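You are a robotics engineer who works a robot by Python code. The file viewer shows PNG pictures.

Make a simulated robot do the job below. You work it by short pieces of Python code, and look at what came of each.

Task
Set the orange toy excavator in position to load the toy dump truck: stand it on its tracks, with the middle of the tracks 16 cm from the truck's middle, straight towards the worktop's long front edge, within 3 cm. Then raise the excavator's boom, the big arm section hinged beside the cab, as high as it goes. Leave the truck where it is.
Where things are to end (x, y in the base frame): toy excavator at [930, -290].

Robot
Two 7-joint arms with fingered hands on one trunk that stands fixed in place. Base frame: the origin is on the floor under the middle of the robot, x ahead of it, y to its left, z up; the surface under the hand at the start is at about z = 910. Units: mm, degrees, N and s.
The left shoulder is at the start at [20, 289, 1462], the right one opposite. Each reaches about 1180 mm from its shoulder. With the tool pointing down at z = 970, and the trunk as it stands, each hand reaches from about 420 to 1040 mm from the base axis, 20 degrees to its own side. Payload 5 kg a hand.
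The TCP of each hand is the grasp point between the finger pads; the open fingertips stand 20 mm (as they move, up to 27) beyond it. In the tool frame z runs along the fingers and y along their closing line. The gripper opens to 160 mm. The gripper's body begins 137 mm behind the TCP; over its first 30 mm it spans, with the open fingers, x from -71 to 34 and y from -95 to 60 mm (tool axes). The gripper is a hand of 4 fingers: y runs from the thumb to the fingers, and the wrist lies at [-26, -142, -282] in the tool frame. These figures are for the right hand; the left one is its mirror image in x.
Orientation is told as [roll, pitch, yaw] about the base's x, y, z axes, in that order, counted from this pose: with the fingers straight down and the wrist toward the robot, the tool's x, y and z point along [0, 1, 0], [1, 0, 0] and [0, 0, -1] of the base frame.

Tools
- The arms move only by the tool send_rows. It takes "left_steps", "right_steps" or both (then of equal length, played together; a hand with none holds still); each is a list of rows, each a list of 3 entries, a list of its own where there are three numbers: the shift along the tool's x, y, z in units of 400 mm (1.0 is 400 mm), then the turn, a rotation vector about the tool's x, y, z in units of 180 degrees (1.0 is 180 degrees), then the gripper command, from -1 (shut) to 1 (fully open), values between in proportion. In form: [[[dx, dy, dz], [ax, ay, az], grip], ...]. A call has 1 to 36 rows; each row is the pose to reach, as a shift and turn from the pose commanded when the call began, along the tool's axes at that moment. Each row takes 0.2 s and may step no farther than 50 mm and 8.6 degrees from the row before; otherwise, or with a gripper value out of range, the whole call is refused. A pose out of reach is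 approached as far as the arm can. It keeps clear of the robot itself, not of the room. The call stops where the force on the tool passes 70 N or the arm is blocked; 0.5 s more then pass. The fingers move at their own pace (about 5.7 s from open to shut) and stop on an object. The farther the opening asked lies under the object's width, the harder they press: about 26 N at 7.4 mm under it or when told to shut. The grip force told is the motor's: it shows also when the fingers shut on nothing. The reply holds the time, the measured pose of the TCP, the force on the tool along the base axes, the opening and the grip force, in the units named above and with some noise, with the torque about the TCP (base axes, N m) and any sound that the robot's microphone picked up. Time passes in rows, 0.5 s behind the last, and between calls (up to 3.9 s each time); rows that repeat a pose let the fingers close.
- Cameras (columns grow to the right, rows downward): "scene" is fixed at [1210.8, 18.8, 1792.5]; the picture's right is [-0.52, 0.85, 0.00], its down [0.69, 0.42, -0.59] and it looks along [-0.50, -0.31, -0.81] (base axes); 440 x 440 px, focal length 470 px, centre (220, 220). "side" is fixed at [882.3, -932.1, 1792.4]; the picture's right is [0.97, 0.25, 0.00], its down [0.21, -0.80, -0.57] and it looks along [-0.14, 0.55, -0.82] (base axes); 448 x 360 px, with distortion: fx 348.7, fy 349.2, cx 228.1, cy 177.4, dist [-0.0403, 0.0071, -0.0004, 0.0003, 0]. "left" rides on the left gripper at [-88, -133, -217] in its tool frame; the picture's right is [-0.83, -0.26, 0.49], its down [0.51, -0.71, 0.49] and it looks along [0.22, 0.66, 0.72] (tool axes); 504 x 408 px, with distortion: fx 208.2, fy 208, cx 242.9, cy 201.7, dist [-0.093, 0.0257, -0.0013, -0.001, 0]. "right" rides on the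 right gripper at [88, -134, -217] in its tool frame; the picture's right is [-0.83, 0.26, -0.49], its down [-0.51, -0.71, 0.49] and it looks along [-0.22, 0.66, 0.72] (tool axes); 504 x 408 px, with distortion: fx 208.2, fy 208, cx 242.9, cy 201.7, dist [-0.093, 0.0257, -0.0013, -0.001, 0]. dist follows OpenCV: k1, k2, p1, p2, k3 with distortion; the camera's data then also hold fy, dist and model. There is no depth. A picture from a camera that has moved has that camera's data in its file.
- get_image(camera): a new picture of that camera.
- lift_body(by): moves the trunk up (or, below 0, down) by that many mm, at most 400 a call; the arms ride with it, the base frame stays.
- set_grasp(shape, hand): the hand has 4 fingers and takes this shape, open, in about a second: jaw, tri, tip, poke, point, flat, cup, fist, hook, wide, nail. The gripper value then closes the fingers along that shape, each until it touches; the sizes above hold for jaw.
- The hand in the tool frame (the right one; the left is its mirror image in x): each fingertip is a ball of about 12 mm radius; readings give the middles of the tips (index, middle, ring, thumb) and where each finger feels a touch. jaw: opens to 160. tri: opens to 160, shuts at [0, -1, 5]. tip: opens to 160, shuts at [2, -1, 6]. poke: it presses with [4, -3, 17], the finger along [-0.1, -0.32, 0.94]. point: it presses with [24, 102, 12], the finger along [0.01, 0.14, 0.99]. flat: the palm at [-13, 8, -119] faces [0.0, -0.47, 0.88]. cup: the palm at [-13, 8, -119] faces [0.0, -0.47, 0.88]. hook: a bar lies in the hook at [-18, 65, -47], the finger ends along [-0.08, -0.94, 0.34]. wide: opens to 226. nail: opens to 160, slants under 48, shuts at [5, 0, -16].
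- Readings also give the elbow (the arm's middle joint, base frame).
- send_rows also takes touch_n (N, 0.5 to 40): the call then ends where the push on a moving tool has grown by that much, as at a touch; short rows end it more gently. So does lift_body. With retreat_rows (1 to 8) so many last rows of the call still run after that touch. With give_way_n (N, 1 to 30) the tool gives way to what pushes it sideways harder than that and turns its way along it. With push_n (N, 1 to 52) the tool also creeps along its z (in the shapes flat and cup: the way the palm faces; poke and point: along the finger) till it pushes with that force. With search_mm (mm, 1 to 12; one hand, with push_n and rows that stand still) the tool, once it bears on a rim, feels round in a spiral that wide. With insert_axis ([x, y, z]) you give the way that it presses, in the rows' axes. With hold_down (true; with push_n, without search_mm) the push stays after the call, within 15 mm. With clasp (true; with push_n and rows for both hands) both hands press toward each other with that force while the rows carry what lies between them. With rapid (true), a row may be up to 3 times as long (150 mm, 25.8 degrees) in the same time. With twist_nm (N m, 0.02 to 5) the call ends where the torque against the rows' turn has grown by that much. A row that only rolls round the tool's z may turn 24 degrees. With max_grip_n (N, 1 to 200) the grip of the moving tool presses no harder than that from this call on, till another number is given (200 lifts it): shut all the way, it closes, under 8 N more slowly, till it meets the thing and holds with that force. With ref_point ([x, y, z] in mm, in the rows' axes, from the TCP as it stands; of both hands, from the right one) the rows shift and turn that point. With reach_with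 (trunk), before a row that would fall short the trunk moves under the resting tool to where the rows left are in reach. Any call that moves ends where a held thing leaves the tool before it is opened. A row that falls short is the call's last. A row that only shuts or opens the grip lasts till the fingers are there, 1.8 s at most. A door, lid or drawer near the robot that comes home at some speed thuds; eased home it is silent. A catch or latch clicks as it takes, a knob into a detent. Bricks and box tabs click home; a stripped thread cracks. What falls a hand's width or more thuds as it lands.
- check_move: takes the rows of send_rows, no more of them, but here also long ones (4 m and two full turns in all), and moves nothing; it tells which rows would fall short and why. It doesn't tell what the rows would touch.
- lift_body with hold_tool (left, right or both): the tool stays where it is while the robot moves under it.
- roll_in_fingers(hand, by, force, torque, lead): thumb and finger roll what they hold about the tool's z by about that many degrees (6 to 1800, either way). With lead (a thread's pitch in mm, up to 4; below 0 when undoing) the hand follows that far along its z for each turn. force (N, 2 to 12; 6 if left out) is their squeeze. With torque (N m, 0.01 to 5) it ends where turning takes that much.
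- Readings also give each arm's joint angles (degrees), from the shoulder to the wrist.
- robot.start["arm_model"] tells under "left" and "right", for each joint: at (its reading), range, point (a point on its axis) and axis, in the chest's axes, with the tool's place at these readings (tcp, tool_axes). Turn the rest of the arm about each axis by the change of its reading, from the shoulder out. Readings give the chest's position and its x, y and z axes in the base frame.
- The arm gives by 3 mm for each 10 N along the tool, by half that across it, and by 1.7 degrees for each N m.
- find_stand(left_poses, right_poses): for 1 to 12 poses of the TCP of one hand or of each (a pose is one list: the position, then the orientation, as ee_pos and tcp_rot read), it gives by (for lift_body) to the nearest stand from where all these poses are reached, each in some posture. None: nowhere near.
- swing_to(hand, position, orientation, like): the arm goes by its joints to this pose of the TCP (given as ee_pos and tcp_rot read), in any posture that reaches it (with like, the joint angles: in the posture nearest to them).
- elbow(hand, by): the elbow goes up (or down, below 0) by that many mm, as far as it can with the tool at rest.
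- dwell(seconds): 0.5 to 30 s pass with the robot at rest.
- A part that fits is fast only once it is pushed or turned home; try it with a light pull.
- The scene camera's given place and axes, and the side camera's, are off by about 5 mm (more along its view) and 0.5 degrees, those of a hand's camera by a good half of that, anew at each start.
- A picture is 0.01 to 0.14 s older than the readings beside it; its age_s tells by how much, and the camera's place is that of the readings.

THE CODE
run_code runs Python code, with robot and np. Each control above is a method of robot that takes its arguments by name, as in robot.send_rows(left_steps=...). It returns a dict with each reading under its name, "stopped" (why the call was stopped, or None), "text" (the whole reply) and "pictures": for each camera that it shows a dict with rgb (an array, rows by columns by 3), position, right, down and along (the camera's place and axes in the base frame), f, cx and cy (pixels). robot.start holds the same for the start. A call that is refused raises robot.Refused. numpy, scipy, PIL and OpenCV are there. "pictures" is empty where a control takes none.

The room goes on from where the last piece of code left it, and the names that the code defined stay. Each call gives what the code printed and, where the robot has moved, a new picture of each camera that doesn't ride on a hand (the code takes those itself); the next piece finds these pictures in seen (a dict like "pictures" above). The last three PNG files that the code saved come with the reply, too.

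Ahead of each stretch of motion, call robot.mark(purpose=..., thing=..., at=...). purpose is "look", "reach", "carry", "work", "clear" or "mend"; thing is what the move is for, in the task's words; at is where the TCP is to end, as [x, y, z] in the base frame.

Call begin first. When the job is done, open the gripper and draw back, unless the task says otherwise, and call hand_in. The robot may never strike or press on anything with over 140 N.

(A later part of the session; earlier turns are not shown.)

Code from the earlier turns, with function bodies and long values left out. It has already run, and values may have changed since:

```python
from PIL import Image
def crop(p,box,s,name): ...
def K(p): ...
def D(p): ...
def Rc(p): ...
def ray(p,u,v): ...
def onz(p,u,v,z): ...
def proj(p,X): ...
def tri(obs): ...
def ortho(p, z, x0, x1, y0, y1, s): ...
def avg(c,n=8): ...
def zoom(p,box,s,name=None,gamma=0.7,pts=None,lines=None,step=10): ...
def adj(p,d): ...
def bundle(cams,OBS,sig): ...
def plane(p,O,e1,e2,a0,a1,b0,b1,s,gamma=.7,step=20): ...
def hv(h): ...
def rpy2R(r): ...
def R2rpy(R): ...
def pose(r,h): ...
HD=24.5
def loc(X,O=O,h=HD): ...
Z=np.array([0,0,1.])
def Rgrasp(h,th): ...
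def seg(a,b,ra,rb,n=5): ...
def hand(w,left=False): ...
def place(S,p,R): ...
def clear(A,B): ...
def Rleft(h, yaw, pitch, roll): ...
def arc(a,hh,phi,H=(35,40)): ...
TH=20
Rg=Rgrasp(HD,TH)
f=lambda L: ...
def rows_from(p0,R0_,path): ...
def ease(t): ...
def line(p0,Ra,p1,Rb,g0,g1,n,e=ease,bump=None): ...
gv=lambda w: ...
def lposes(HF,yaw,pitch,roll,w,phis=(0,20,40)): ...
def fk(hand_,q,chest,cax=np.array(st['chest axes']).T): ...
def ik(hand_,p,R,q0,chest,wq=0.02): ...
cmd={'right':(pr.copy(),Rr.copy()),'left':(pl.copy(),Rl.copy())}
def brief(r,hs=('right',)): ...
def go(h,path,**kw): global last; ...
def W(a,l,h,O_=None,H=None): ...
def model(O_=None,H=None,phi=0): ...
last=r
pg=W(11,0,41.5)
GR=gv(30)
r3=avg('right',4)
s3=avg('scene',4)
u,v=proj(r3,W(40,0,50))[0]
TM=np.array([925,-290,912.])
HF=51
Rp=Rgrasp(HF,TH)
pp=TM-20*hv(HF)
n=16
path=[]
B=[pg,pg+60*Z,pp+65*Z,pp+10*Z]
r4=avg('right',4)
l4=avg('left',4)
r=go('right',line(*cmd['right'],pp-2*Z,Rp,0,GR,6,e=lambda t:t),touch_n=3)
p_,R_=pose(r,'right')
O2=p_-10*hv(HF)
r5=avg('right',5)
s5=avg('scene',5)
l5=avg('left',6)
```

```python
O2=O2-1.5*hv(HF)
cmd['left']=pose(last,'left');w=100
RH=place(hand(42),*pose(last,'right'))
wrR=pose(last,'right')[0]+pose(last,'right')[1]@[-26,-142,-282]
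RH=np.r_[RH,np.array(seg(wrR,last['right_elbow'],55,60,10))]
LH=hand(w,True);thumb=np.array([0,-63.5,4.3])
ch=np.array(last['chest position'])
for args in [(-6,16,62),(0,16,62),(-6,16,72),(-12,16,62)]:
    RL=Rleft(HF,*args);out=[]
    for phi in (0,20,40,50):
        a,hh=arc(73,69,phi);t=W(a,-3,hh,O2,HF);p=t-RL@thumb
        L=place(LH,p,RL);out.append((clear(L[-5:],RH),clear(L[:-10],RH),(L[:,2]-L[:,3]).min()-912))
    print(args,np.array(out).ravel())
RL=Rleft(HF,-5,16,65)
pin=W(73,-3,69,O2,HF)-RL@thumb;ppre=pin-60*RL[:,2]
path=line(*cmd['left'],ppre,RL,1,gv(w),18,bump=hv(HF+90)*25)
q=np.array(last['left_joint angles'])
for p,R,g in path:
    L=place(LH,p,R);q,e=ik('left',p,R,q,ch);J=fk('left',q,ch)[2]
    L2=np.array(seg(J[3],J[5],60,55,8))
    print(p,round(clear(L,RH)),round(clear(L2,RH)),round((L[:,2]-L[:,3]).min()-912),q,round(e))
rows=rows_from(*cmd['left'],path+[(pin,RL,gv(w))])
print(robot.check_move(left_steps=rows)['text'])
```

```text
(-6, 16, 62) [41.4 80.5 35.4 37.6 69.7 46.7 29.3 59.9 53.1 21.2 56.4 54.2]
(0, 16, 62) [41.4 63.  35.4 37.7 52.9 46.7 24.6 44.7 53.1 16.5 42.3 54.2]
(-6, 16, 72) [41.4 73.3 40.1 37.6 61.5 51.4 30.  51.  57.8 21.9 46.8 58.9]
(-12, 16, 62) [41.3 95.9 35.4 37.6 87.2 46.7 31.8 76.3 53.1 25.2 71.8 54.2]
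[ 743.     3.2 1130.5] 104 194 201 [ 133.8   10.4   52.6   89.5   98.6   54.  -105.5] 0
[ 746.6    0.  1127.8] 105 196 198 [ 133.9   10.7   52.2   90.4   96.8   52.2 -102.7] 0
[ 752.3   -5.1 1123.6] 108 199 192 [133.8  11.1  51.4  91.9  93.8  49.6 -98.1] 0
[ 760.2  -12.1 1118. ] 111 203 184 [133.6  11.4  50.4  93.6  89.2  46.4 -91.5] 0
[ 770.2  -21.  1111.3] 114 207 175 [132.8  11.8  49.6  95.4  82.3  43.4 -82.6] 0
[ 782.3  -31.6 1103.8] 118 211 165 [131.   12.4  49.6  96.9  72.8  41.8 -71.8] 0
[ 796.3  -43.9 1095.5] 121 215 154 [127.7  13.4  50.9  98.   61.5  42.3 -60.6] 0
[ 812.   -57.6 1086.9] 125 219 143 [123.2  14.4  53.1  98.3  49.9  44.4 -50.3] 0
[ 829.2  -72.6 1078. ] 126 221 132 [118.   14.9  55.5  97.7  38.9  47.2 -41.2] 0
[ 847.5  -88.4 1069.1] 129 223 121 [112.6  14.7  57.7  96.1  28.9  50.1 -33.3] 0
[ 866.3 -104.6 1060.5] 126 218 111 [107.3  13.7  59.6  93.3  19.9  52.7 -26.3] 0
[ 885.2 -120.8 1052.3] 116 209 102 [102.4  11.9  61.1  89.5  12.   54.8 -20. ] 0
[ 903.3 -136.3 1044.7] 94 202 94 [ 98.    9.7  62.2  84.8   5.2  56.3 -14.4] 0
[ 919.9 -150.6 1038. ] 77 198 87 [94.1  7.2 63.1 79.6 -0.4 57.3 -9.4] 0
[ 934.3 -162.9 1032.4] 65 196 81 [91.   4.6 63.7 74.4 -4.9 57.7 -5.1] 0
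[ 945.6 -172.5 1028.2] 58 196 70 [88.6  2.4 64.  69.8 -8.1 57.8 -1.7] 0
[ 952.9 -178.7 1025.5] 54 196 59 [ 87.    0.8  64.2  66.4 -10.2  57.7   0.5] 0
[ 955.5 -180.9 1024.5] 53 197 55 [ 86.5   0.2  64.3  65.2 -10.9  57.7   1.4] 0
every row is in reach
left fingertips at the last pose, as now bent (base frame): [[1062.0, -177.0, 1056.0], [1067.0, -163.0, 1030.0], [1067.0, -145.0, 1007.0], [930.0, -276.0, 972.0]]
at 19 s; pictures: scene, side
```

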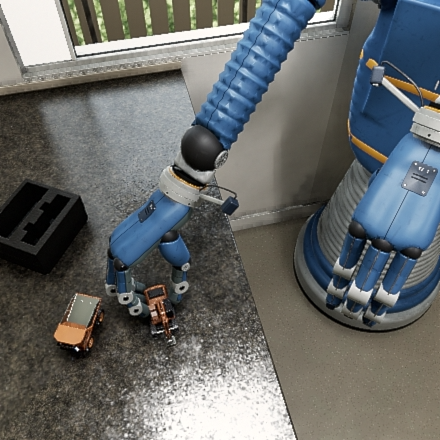

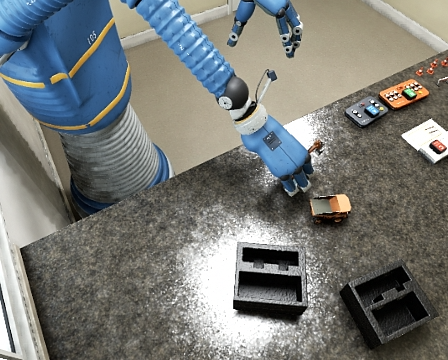

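```python
robot.mark(purpose='reach',thing="excavator's boom",at=[float(x) for x in pin])
r=go('left',path);brief(r,('right',))
def tips(r,h): p_,R_=pose(r,h);return p_+np.array(r[h+'_fingertips'])@R_.T
print(loc(tips(r,'left'),O2,HF))
l6=avg('left',5);r6=avg('right',4)
zoom(l6,(140,150,380,370),4.5,'a.png',lines=model(O2,HF),pts=np.r_[tips(r,'left'),[W(73,-3,69,O2,HF)]],step=20)
Image.fromarray(plane(l6,O2,hv(HF),Z,-40,150,-30,150,5)).save('b.png')
zoom(r6,(120,150,320,350),5,'c.png',lines=model(O2,HF),pts=np.r_[tips(r,'left'),[W(73,-3,69,O2,HF)]],step=20)
```

```text
t 24.3 stopped None
left {'ee_pos': [953.4, -179.7, 1027.6], 'tcp_rot': [-72.5, -24.0, 38.5], 'contact_force': [-0.8, 0.2, 0.8], 'torque': [-0.01, 0.05, -0.03], 'grip_width': 101.4, 'grasp_force': 0.1, 'shape': 'jaw', 'fingertips': [[-10.6, 61.8, 7.3], [18.6, 62.5, 5.3], [47.6, 63.2, 0.6], [0.3, -63.6, 5.5]], 'joint angles': [89.3, 1.3, 62.0, 69.5, -9.4, 60.0, 2.8], 'elbow': [468.4, 268.4, 1207.0]}
{"left joints allow a turn about the tool's z of": [130.0, -180.0], 'trunk travel left (down, up)': [-234.0, 456.0], 'chest position': [11.8, -1.8, 1230.1]}
t 24.3 stopped None
right {'ee_pos': [913.8, -306.1, 955.3], 'tcp_rot': [20.0, 0.0, -39.4], 'contact_force': [0.2, -0.4, 0.3], 'torque': [0.01, -0.04, -0.03], 'grip_width': 39.6, 'grasp_force': 14.4, 'shape': 'jaw', 'fingertips': [[10.9, 30.4, 5.5], [-18.1, 32.0, 5.8], [-47.7, 27.4, -0.8], [0.2, -33.2, 4.4]], 'touch': [[10.8, 22.8, 5.6], [-19.8, 21.1, 6.5], None, [0.1, -22.3, 4.1]], 'joint angles': [127.2, -7.3, -11.5, 82.0, 11.7, -5.7, 38.7], 'elbow': [393.7, -240.6, 1471.3]}
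{"left joints allow a turn about the tool's z of": [130.0, -180.0], 'trunk travel left (down, up)': [-234.0, 456.0], 'chest position': [11.8, -1.8, 1230.1]}
[[184.5  27.1 148. ]
 [198.2  35.  123.4]
 [212.1  45.5  99.7]
 [ 77.6  55.9  88. ]]
at 24 s; pictures: scene, side, a.png, b.png, c.png
```

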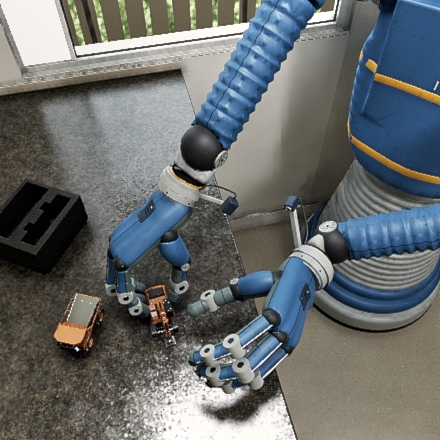

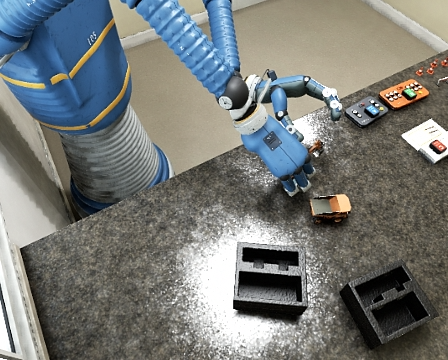

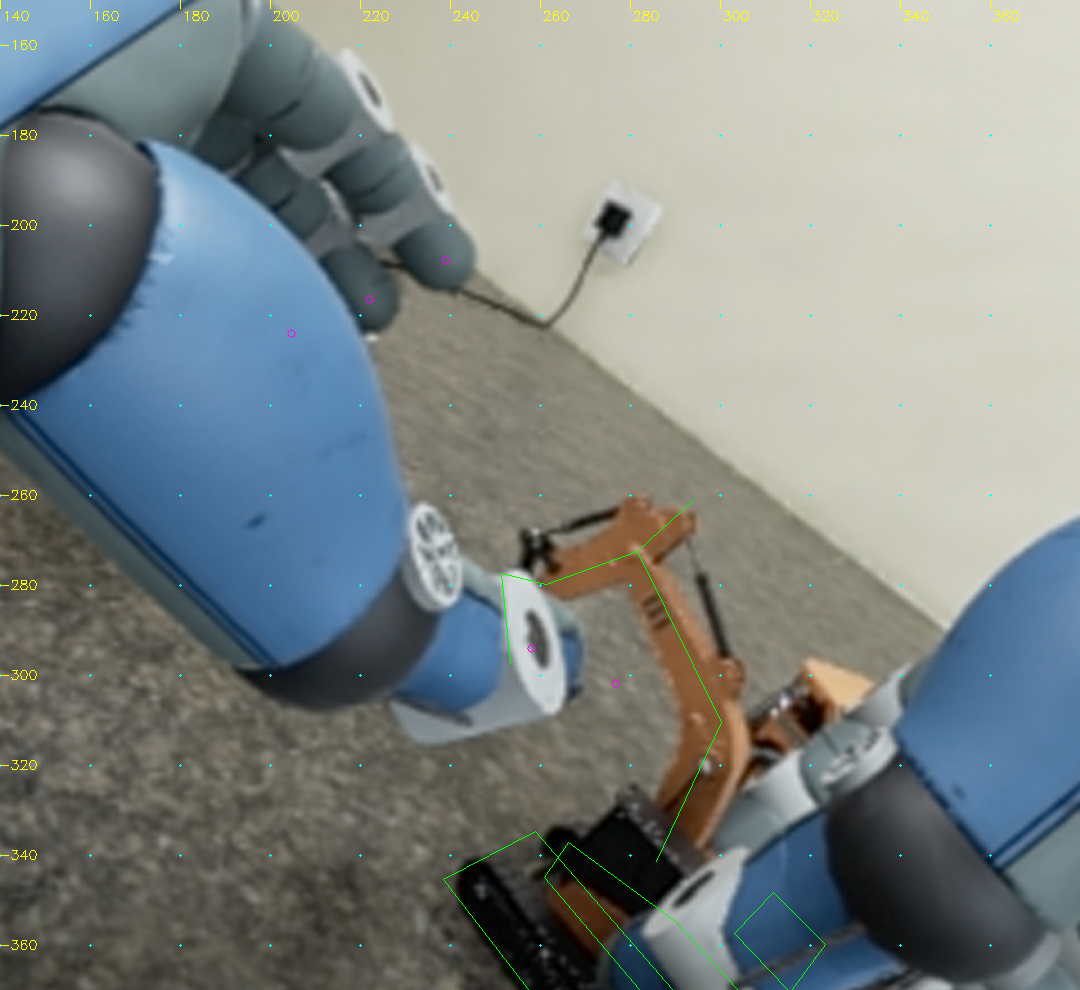

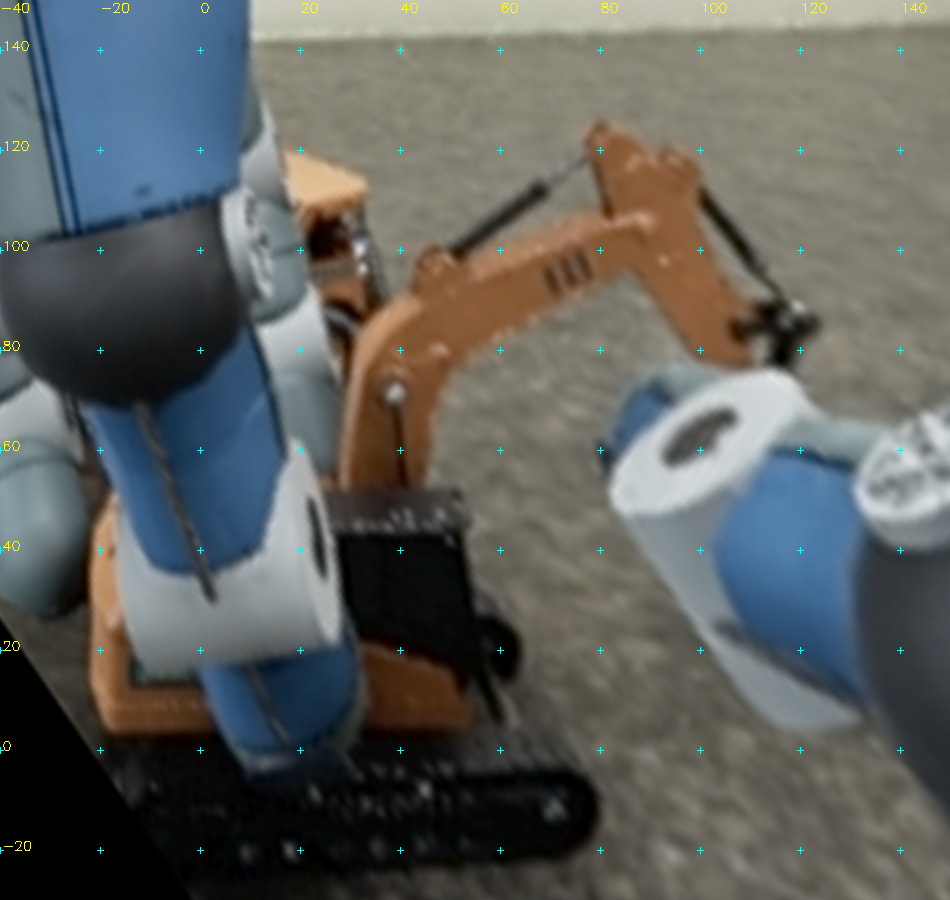

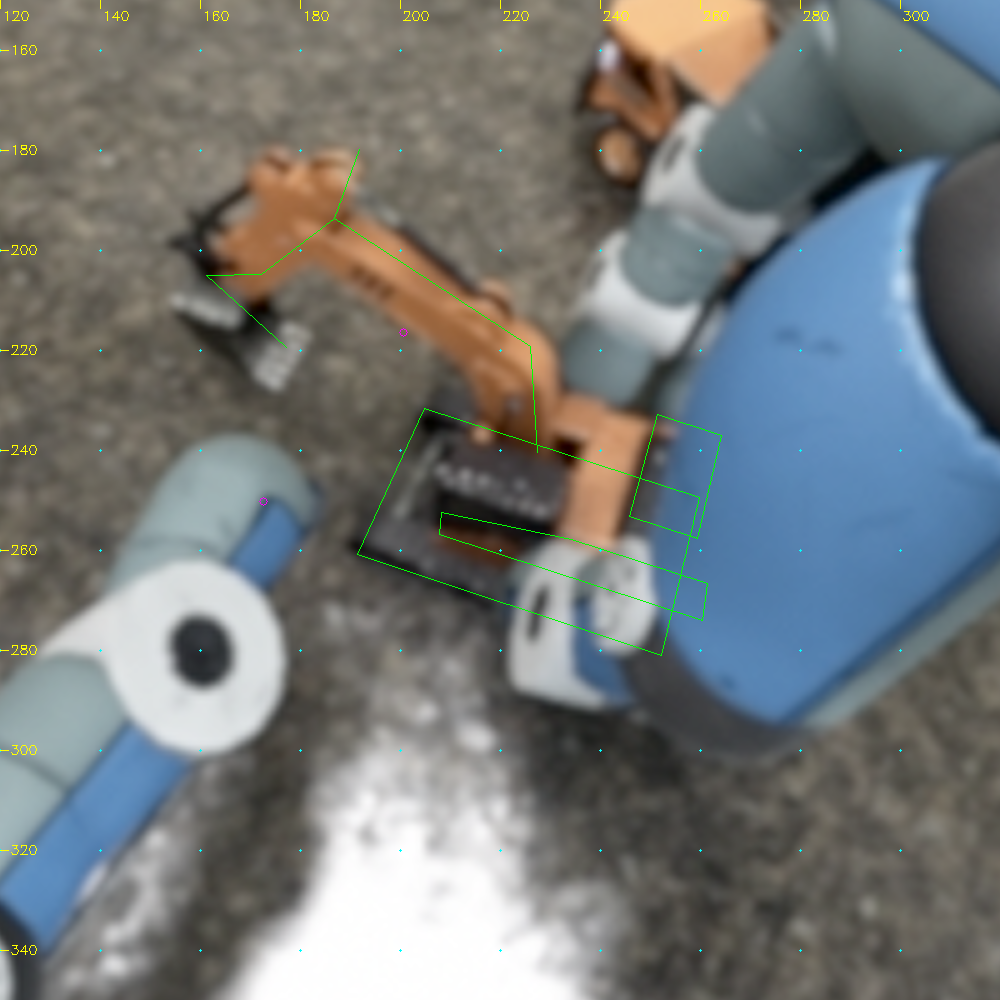

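```python
pin=W(73,-4,66,O2,HF)-RL@thumb
r=go('left',line(*cmd['left'],pin,RL,0,gv(w),7),touch_n=3)
print(loc(tips(r,'left'),O2,HF))
def look(r,n=4):
    global l7,r7,s7
    l7=avg('left',n);r7=avg('right',n);s7=avg('scene',n)
    Image.fromarray(plane(l7,O2,hv(HF),Z,-40,150,-30,170,5)).save('a.png')
    zoom(r7,(120,130,320,330),4.5,'b.png',lines=model(O2,HF),pts=tips(r,'left'),step=20)
    zoom(s7,(110,250,220,360),8,'c.png',pts=tips(r,'left'))
look(r)
```

```text
t 27.4 stopped None
left {'ee_pos': [996.3, -222.3, 1008.2], 'tcp_rot': [-72.5, -23.9, 38.3], 'contact_force': [0.1, 0.2, 0.0], 'torque': [0.0, -0.04, 0.0], 'grip_width': 101.4, 'grasp_force': 0.0, 'shape': 'jaw', 'fingertips': [[-10.6, 61.8, 7.3], [18.6, 62.5, 5.3], [47.6, 63.2, 0.6], [0.3, -63.6, 5.5]], 'joint angles': [85.0, -7.7, 61.4, 50.7, -10.0, 51.2, 4.8], 'elbow': [454.1, 198.9, 1175.3]}
{"left joints allow a turn about the tool's z of": [60.0, -100.0], 'trunk travel left (down, up)': [-234.0, 456.0], 'chest position': [11.9, -3.0, 1229.2]}
[[178.4 -33.2 128.5]
 [192.1 -25.4 103.8]
 [206.  -15.   80.1]
 [ 71.5  -4.   68.7]]
at 27 s; pictures: scene, side, a.png, b.png, c.png
```

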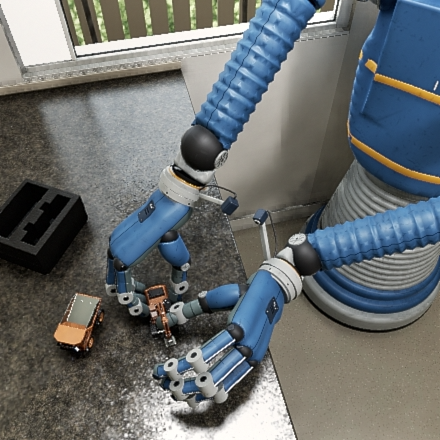

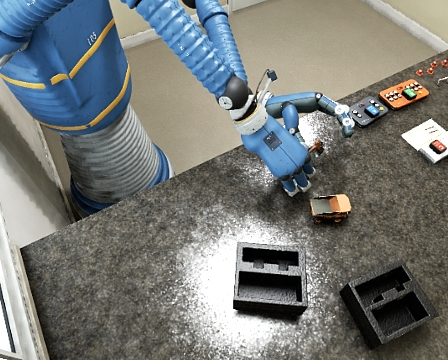

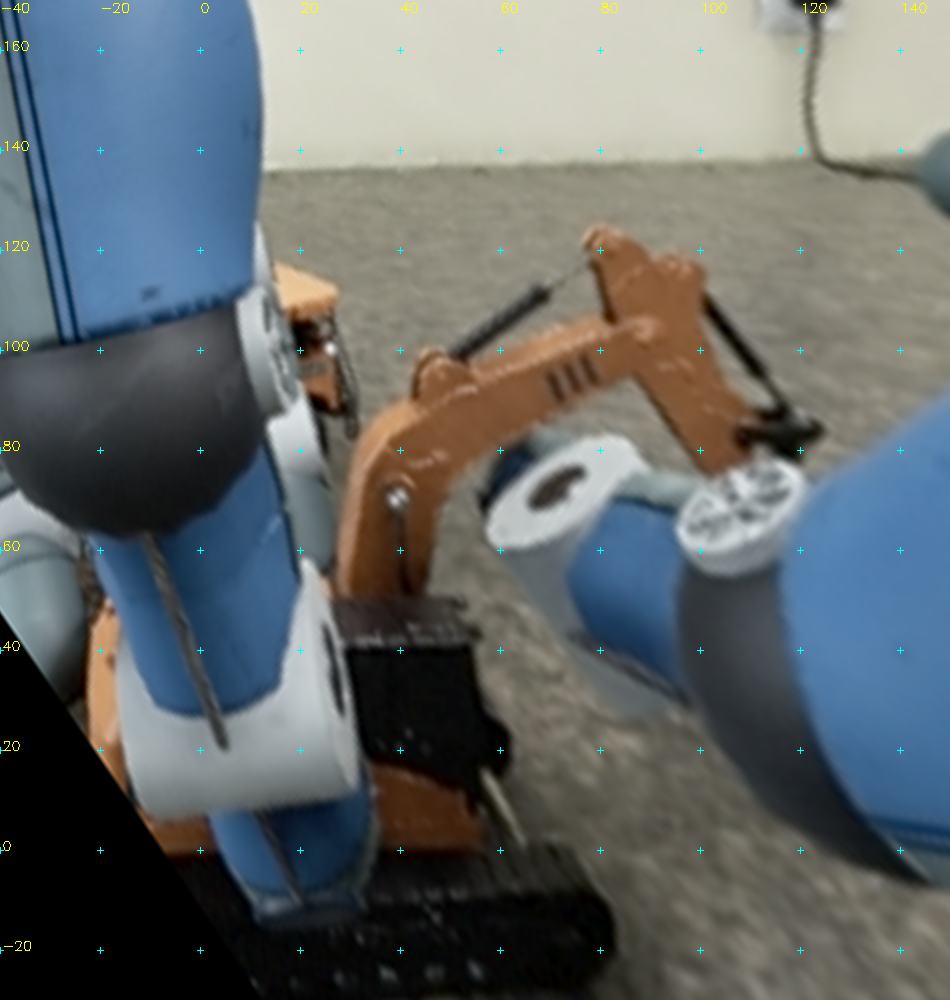

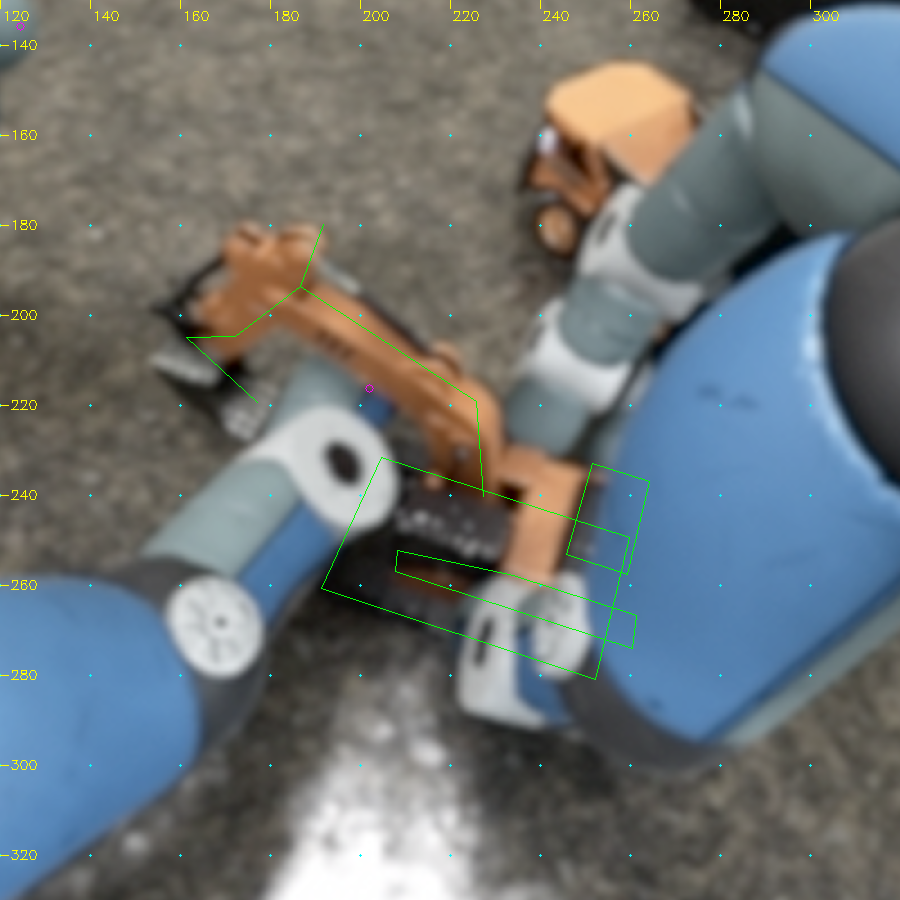

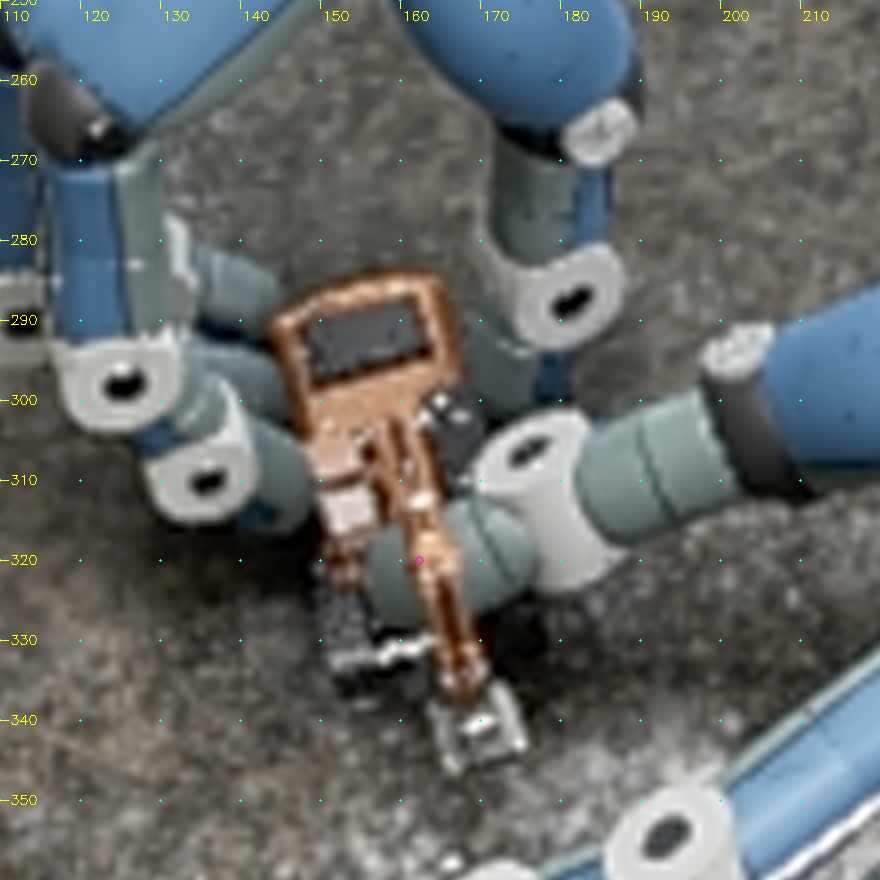

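```python
HG=(37,38)
t0=loc(tips(last,'left'),O2,HF)[3];off=cmd['left'][0]-W(*t0,O2,HF)
def lpath(phis,a0=72,h0=73):
    out=[]
    for phi in phis:
        a,hh=arc(a0,h0,phi,HG);out.append((W(a,-3,hh,O2,HF)+off,RL,gv(w)))
    return out
path=lpath(np.arange(-2,36.1,2.5))
robot.mark(purpose='work',thing="excavator's boom",at=[float(x) for x in path[-1][0]])
r=go('left',path,touch_n=3);brief(r,('right',))
print(loc(tips(r,'left'),O2,HF));look(r)
```

```text
t 31.4 stopped stopped in row 16 (left hand): the force on the tool changed by as much as was asked; the commanded pose now lies on the row's line, as far along as the tool got
left {'ee_pos': [978.3, -238.4, 1026.8], 'tcp_rot': [-72.5, -24.2, 38.4], 'contact_force': [1.4, 2.0, -1.1], 'torque': [0.08, -0.03, -0.01], 'grip_width': 99.4, 'grasp_force': 0.1, 'shape': 'jaw', 'fingertips': [[-10.6, 61.8, 7.3], [18.6, 62.5, 5.3], [47.6, 63.2, 0.6], [0.0, -63.3, 4.8]], 'touch': [None, None, None, [-11.6, -70.1, -2.2]], 'joint angles': [87.0, -7.8, 61.9, 54.6, -7.5, 54.1, 2.6], 'elbow': [457.7, 196.5, 1189.7]}
{"left joints allow a turn about the tool's z of": [80.0, -110.0], 'trunk travel left (down, up)': [-232.0, 458.0], 'chest position': [11.9, -3.0, 1229.2], 'stopped in row 16 (left hand)': "the force on the tool changed by as much as was asked; the commanded pose now lies on the row's line, as far along as the tool got"}
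t 31.4 stopped stopped in row 16 (left hand): the force on the tool changed by as much as was asked; the commanded pose now lies on the row's line, as far along as the tool got
right {'ee_pos': [913.8, -307.4, 956.1], 'tcp_rot': [20.1, 0.0, -39.4], 'contact_force': [-1.0, -1.6, 2.0], 'torque': [0.04, -0.03, 0.04], 'grip_width': 39.6, 'grasp_force': 14.9, 'shape': 'jaw', 'fingertips': [[10.2, 29.9, 6.2], [-19.1, 31.4, 6.2], [-47.7, 27.4, -0.8], [0.7, -32.2, 4.5]], 'touch': [[9.8, 21.4, 6.0], [-19.0, 20.7, 5.2], None, [0.3, -22.0, 3.8]], 'joint angles': [127.5, -7.1, -11.4, 82.3, 11.6, -5.6, 38.6], 'elbow': [393.3, -238.9, 1475.8]}
{"left joints allow a turn about the tool's z of": [80.0, -110.0], 'trunk travel left (down, up)': [-232.0, 458.0], 'chest position': [11.9, -3.0, 1229.2], 'stopped in row 16 (left hand)': "the force on the tool changed by as much as was asked; the commanded pose now lies on the row's line, as far along as the tool got"}
[[154.4 -29.2 147.4]
 [168.2 -21.4 122.8]
 [182.2 -11.   99.1]
 [ 48.    0.3  87.5]]
at 31 s; pictures: scene, side, a.png, b.png, c.png
```

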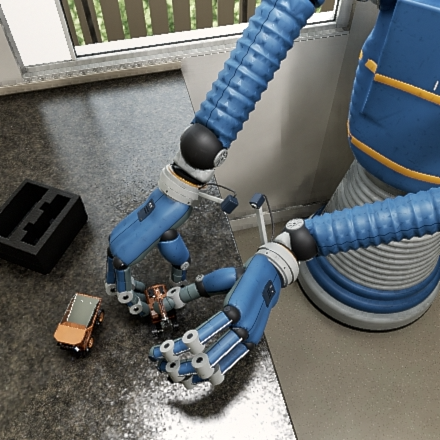

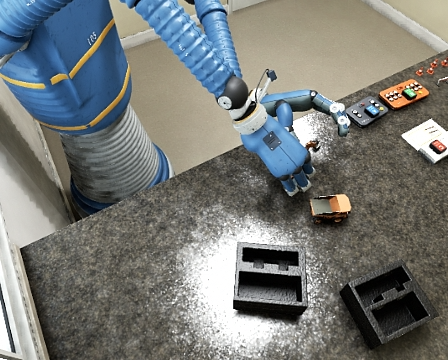

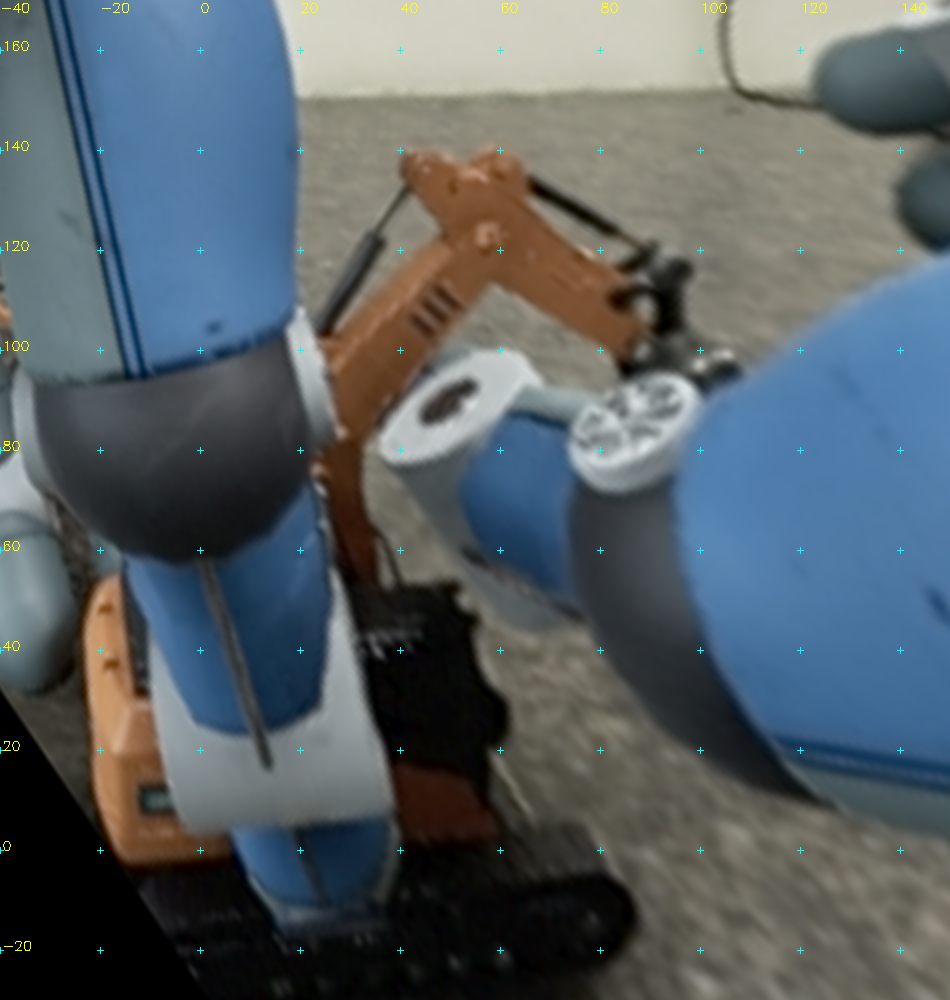

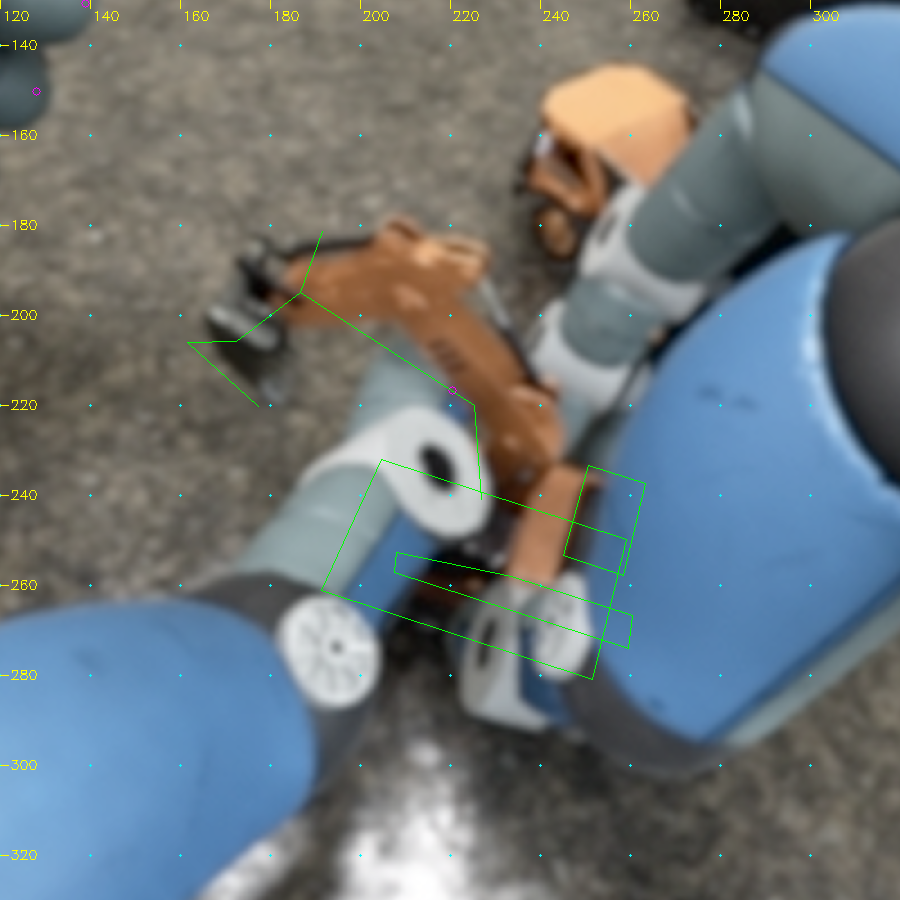

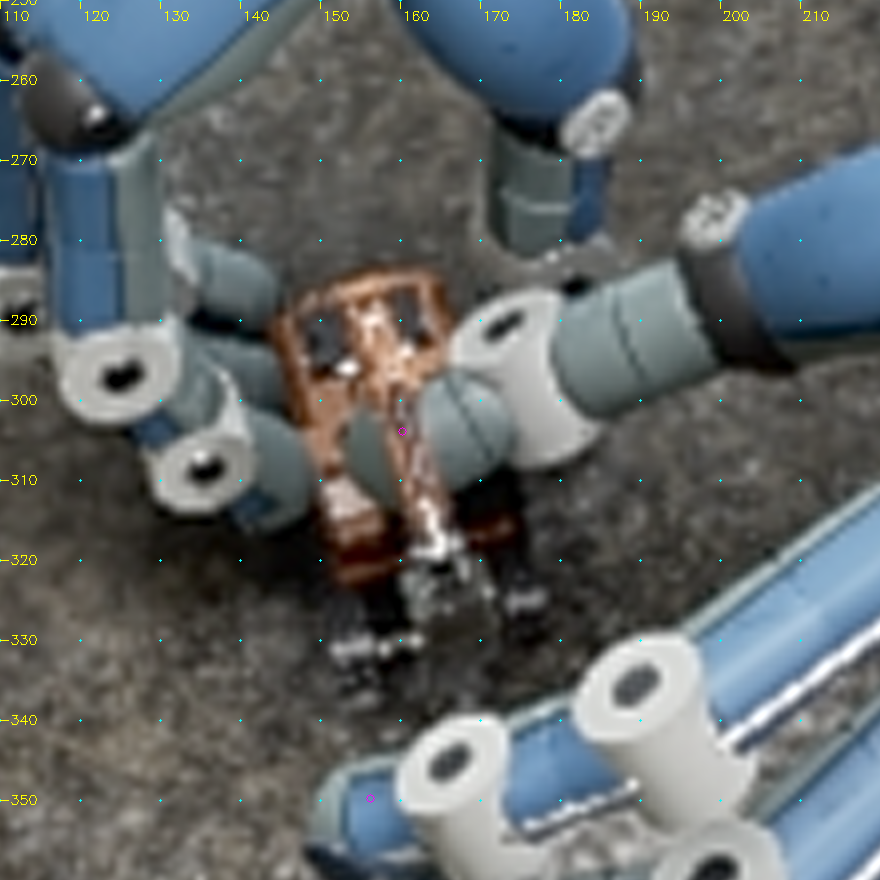

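```python
rA=r7;lA=l7
t0=loc(tips(last,'left'),O2,HF)[3];off=cmd['left'][0]-W(*t0,O2,HF)
HG=(29,42)
path=[]
for phi in np.arange(2,14.1,2):
    a,hh=arc(t0[0],t0[2],phi,HG);path.append((W(a,t0[1]-phi/7,hh,O2,HF)+off,cmd['left'][1],gv(w)))
print(clear(place(LH,*path[-1][:2]),RH))
robot.mark(purpose='work',thing="excavator's boom",at=[float(x) for x in path[-1][0]])
r=go('left',path,touch_n=3);brief(r,('right',))
print(loc(tips(r,'left'),O2,HF));look(r)
```

```text
20.15030122591091
t 33.3 stopped None
left {'ee_pos': [974.6, -246.2, 1027.7], 'tcp_rot': [-72.4, -24.4, 38.3], 'contact_force': [1.9, 3.3, -0.6], 'torque': [0.12, -0.07, -0.14], 'grip_width': 100.5, 'grasp_force': 0.1, 'shape': 'jaw', 'fingertips': [[-10.6, 61.8, 7.3], [18.6, 62.5, 5.3], [47.6, 63.2, 0.6], [0.0, -63.3, 4.8]], 'touch': [None, None, None, [-10.3, -71.2, -2.9]], 'joint angles': [87.0, -8.7, 61.9, 54.3, -7.0, 54.5, 2.1], 'elbow': [454.0, 192.2, 1191.1]}
{"left joints allow a turn about the tool's z of": [80.0, -110.0], 'trunk travel left (down, up)': [-232.0, 458.0], 'chest position': [10.7, -2.4, 1228.7]}
t 33.3 stopped None
right {'ee_pos': [912.8, -308.5, 959.0], 'tcp_rot': [20.2, -0.1, -39.4], 'contact_force': [-2.0, -3.7, 4.3], 'torque': [0.08, -0.07, 0.02], 'grip_width': 39.3, 'grasp_force': 15.7, 'shape': 'jaw', 'fingertips': [[10.2, 29.9, 6.2], [-19.1, 31.4, 6.2], [-47.7, 27.4, -0.8], [0.7, -32.2, 4.5]], 'touch': [[11.0, 20.6, 5.9], [-18.5, 21.3, 4.8], None, [-0.6, -22.4, 4.7]], 'joint angles': [127.6, -7.0, -11.4, 82.3, 11.6, -5.6, 38.6], 'elbow': [390.4, -240.4, 1472.9]}
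{"left joints allow a turn about the tool's z of": [80.0, -110.0], 'trunk travel left (down, up)': [-232.0, 458.0], 'chest position': [10.7, -2.4, 1228.7]}
[[145.8 -31.3 148.4]
 [159.8 -23.5 123.9]
 [173.9 -13.1 100.3]
 [ 39.7  -1.7  88.2]]
at 33 s; pictures: scene, side, a.png, b.png, c.png
```

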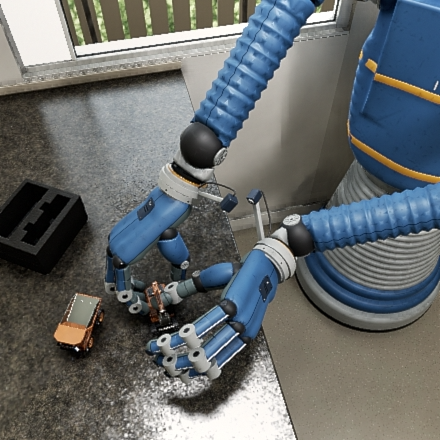

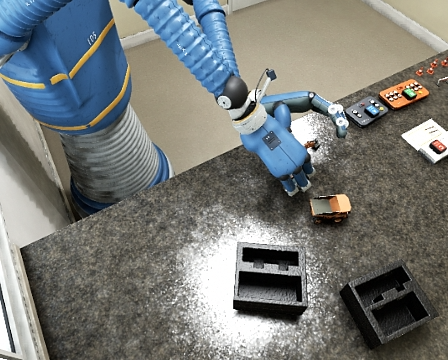

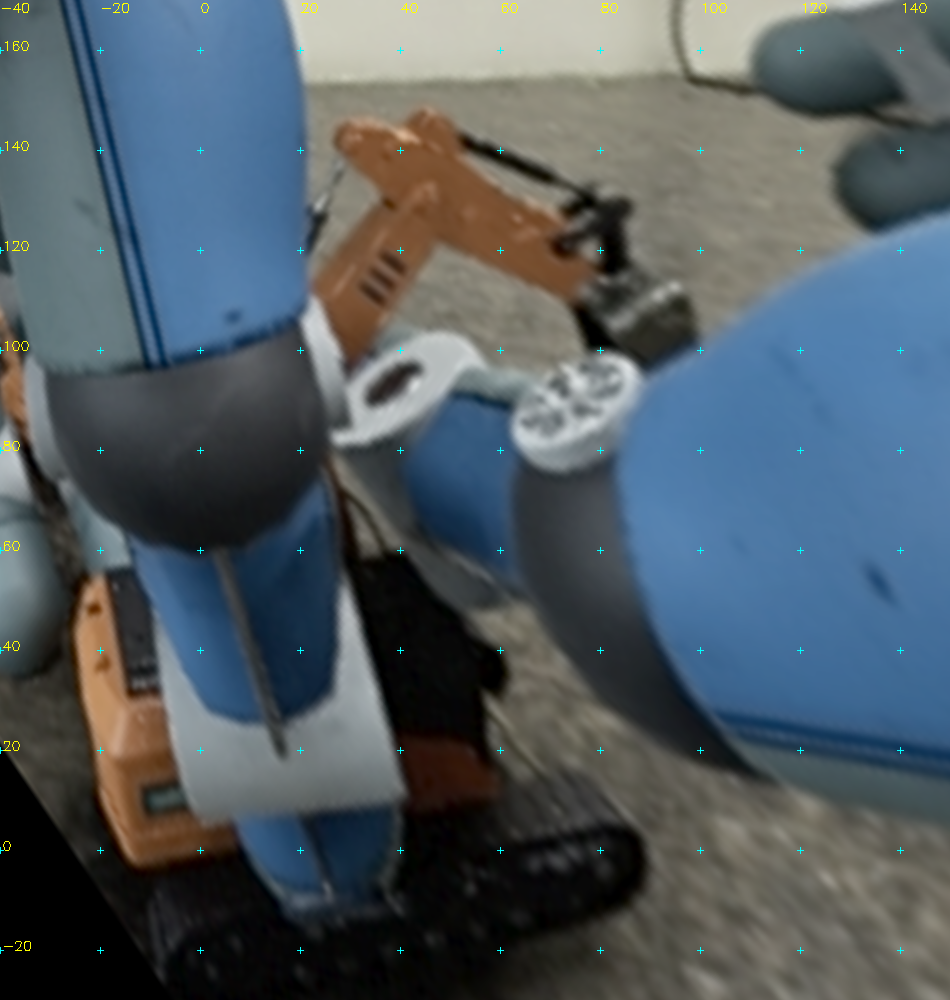

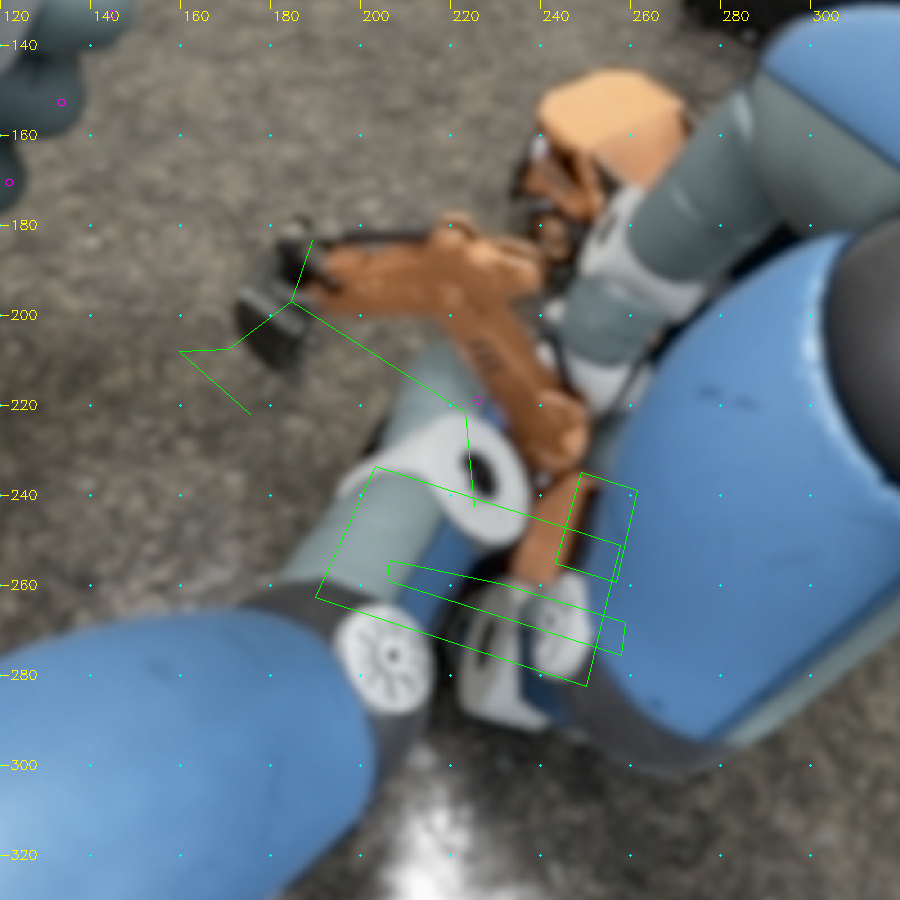

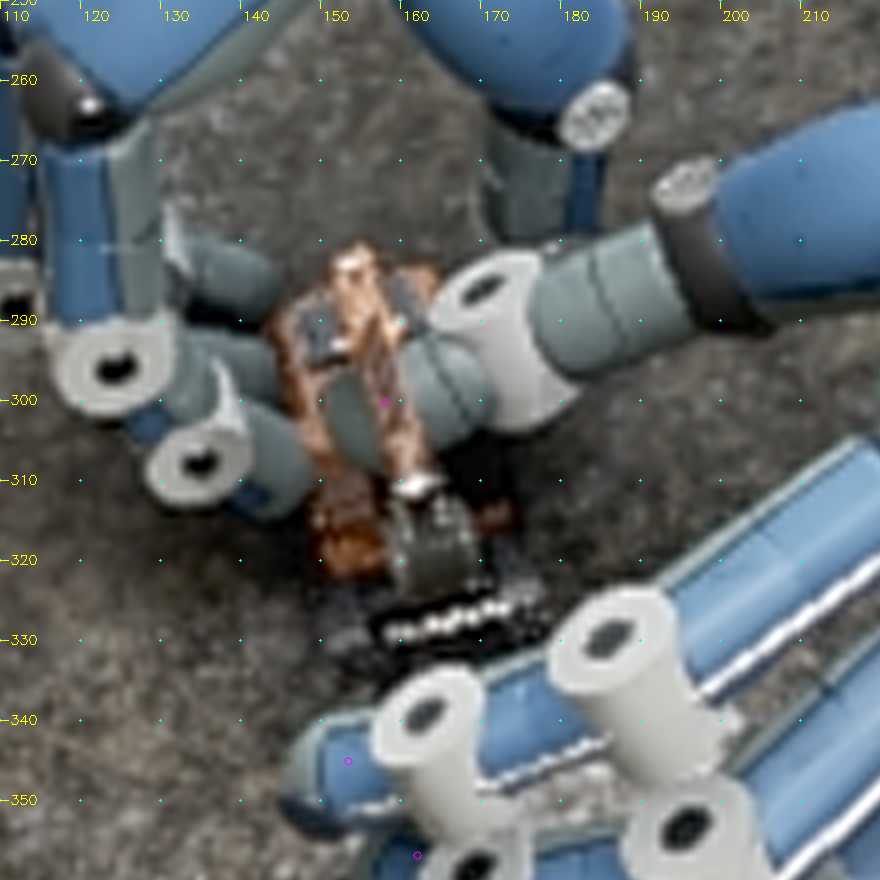

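```python
lB=l7;rB=r7
ims=[plane(p,O2+hv(HF+90)*24,hv(HF),Z,-30,100,-15,55,7,gamma=.42,step=10) for p in (l6,lA,lB)]
Image.fromarray(np.concatenate(ims,0)).save('a.png')
ims=[plane(p,O2+hv(HF+90)*4,hv(HF),Z,10,130,70,155,6,gamma=.7,step=10) for p in (l6,lA,lB)]
Image.fromarray(np.concatenate(ims,0)).save('b.png')
```

```text
at 33 s; pictures: a.png, b.png
```

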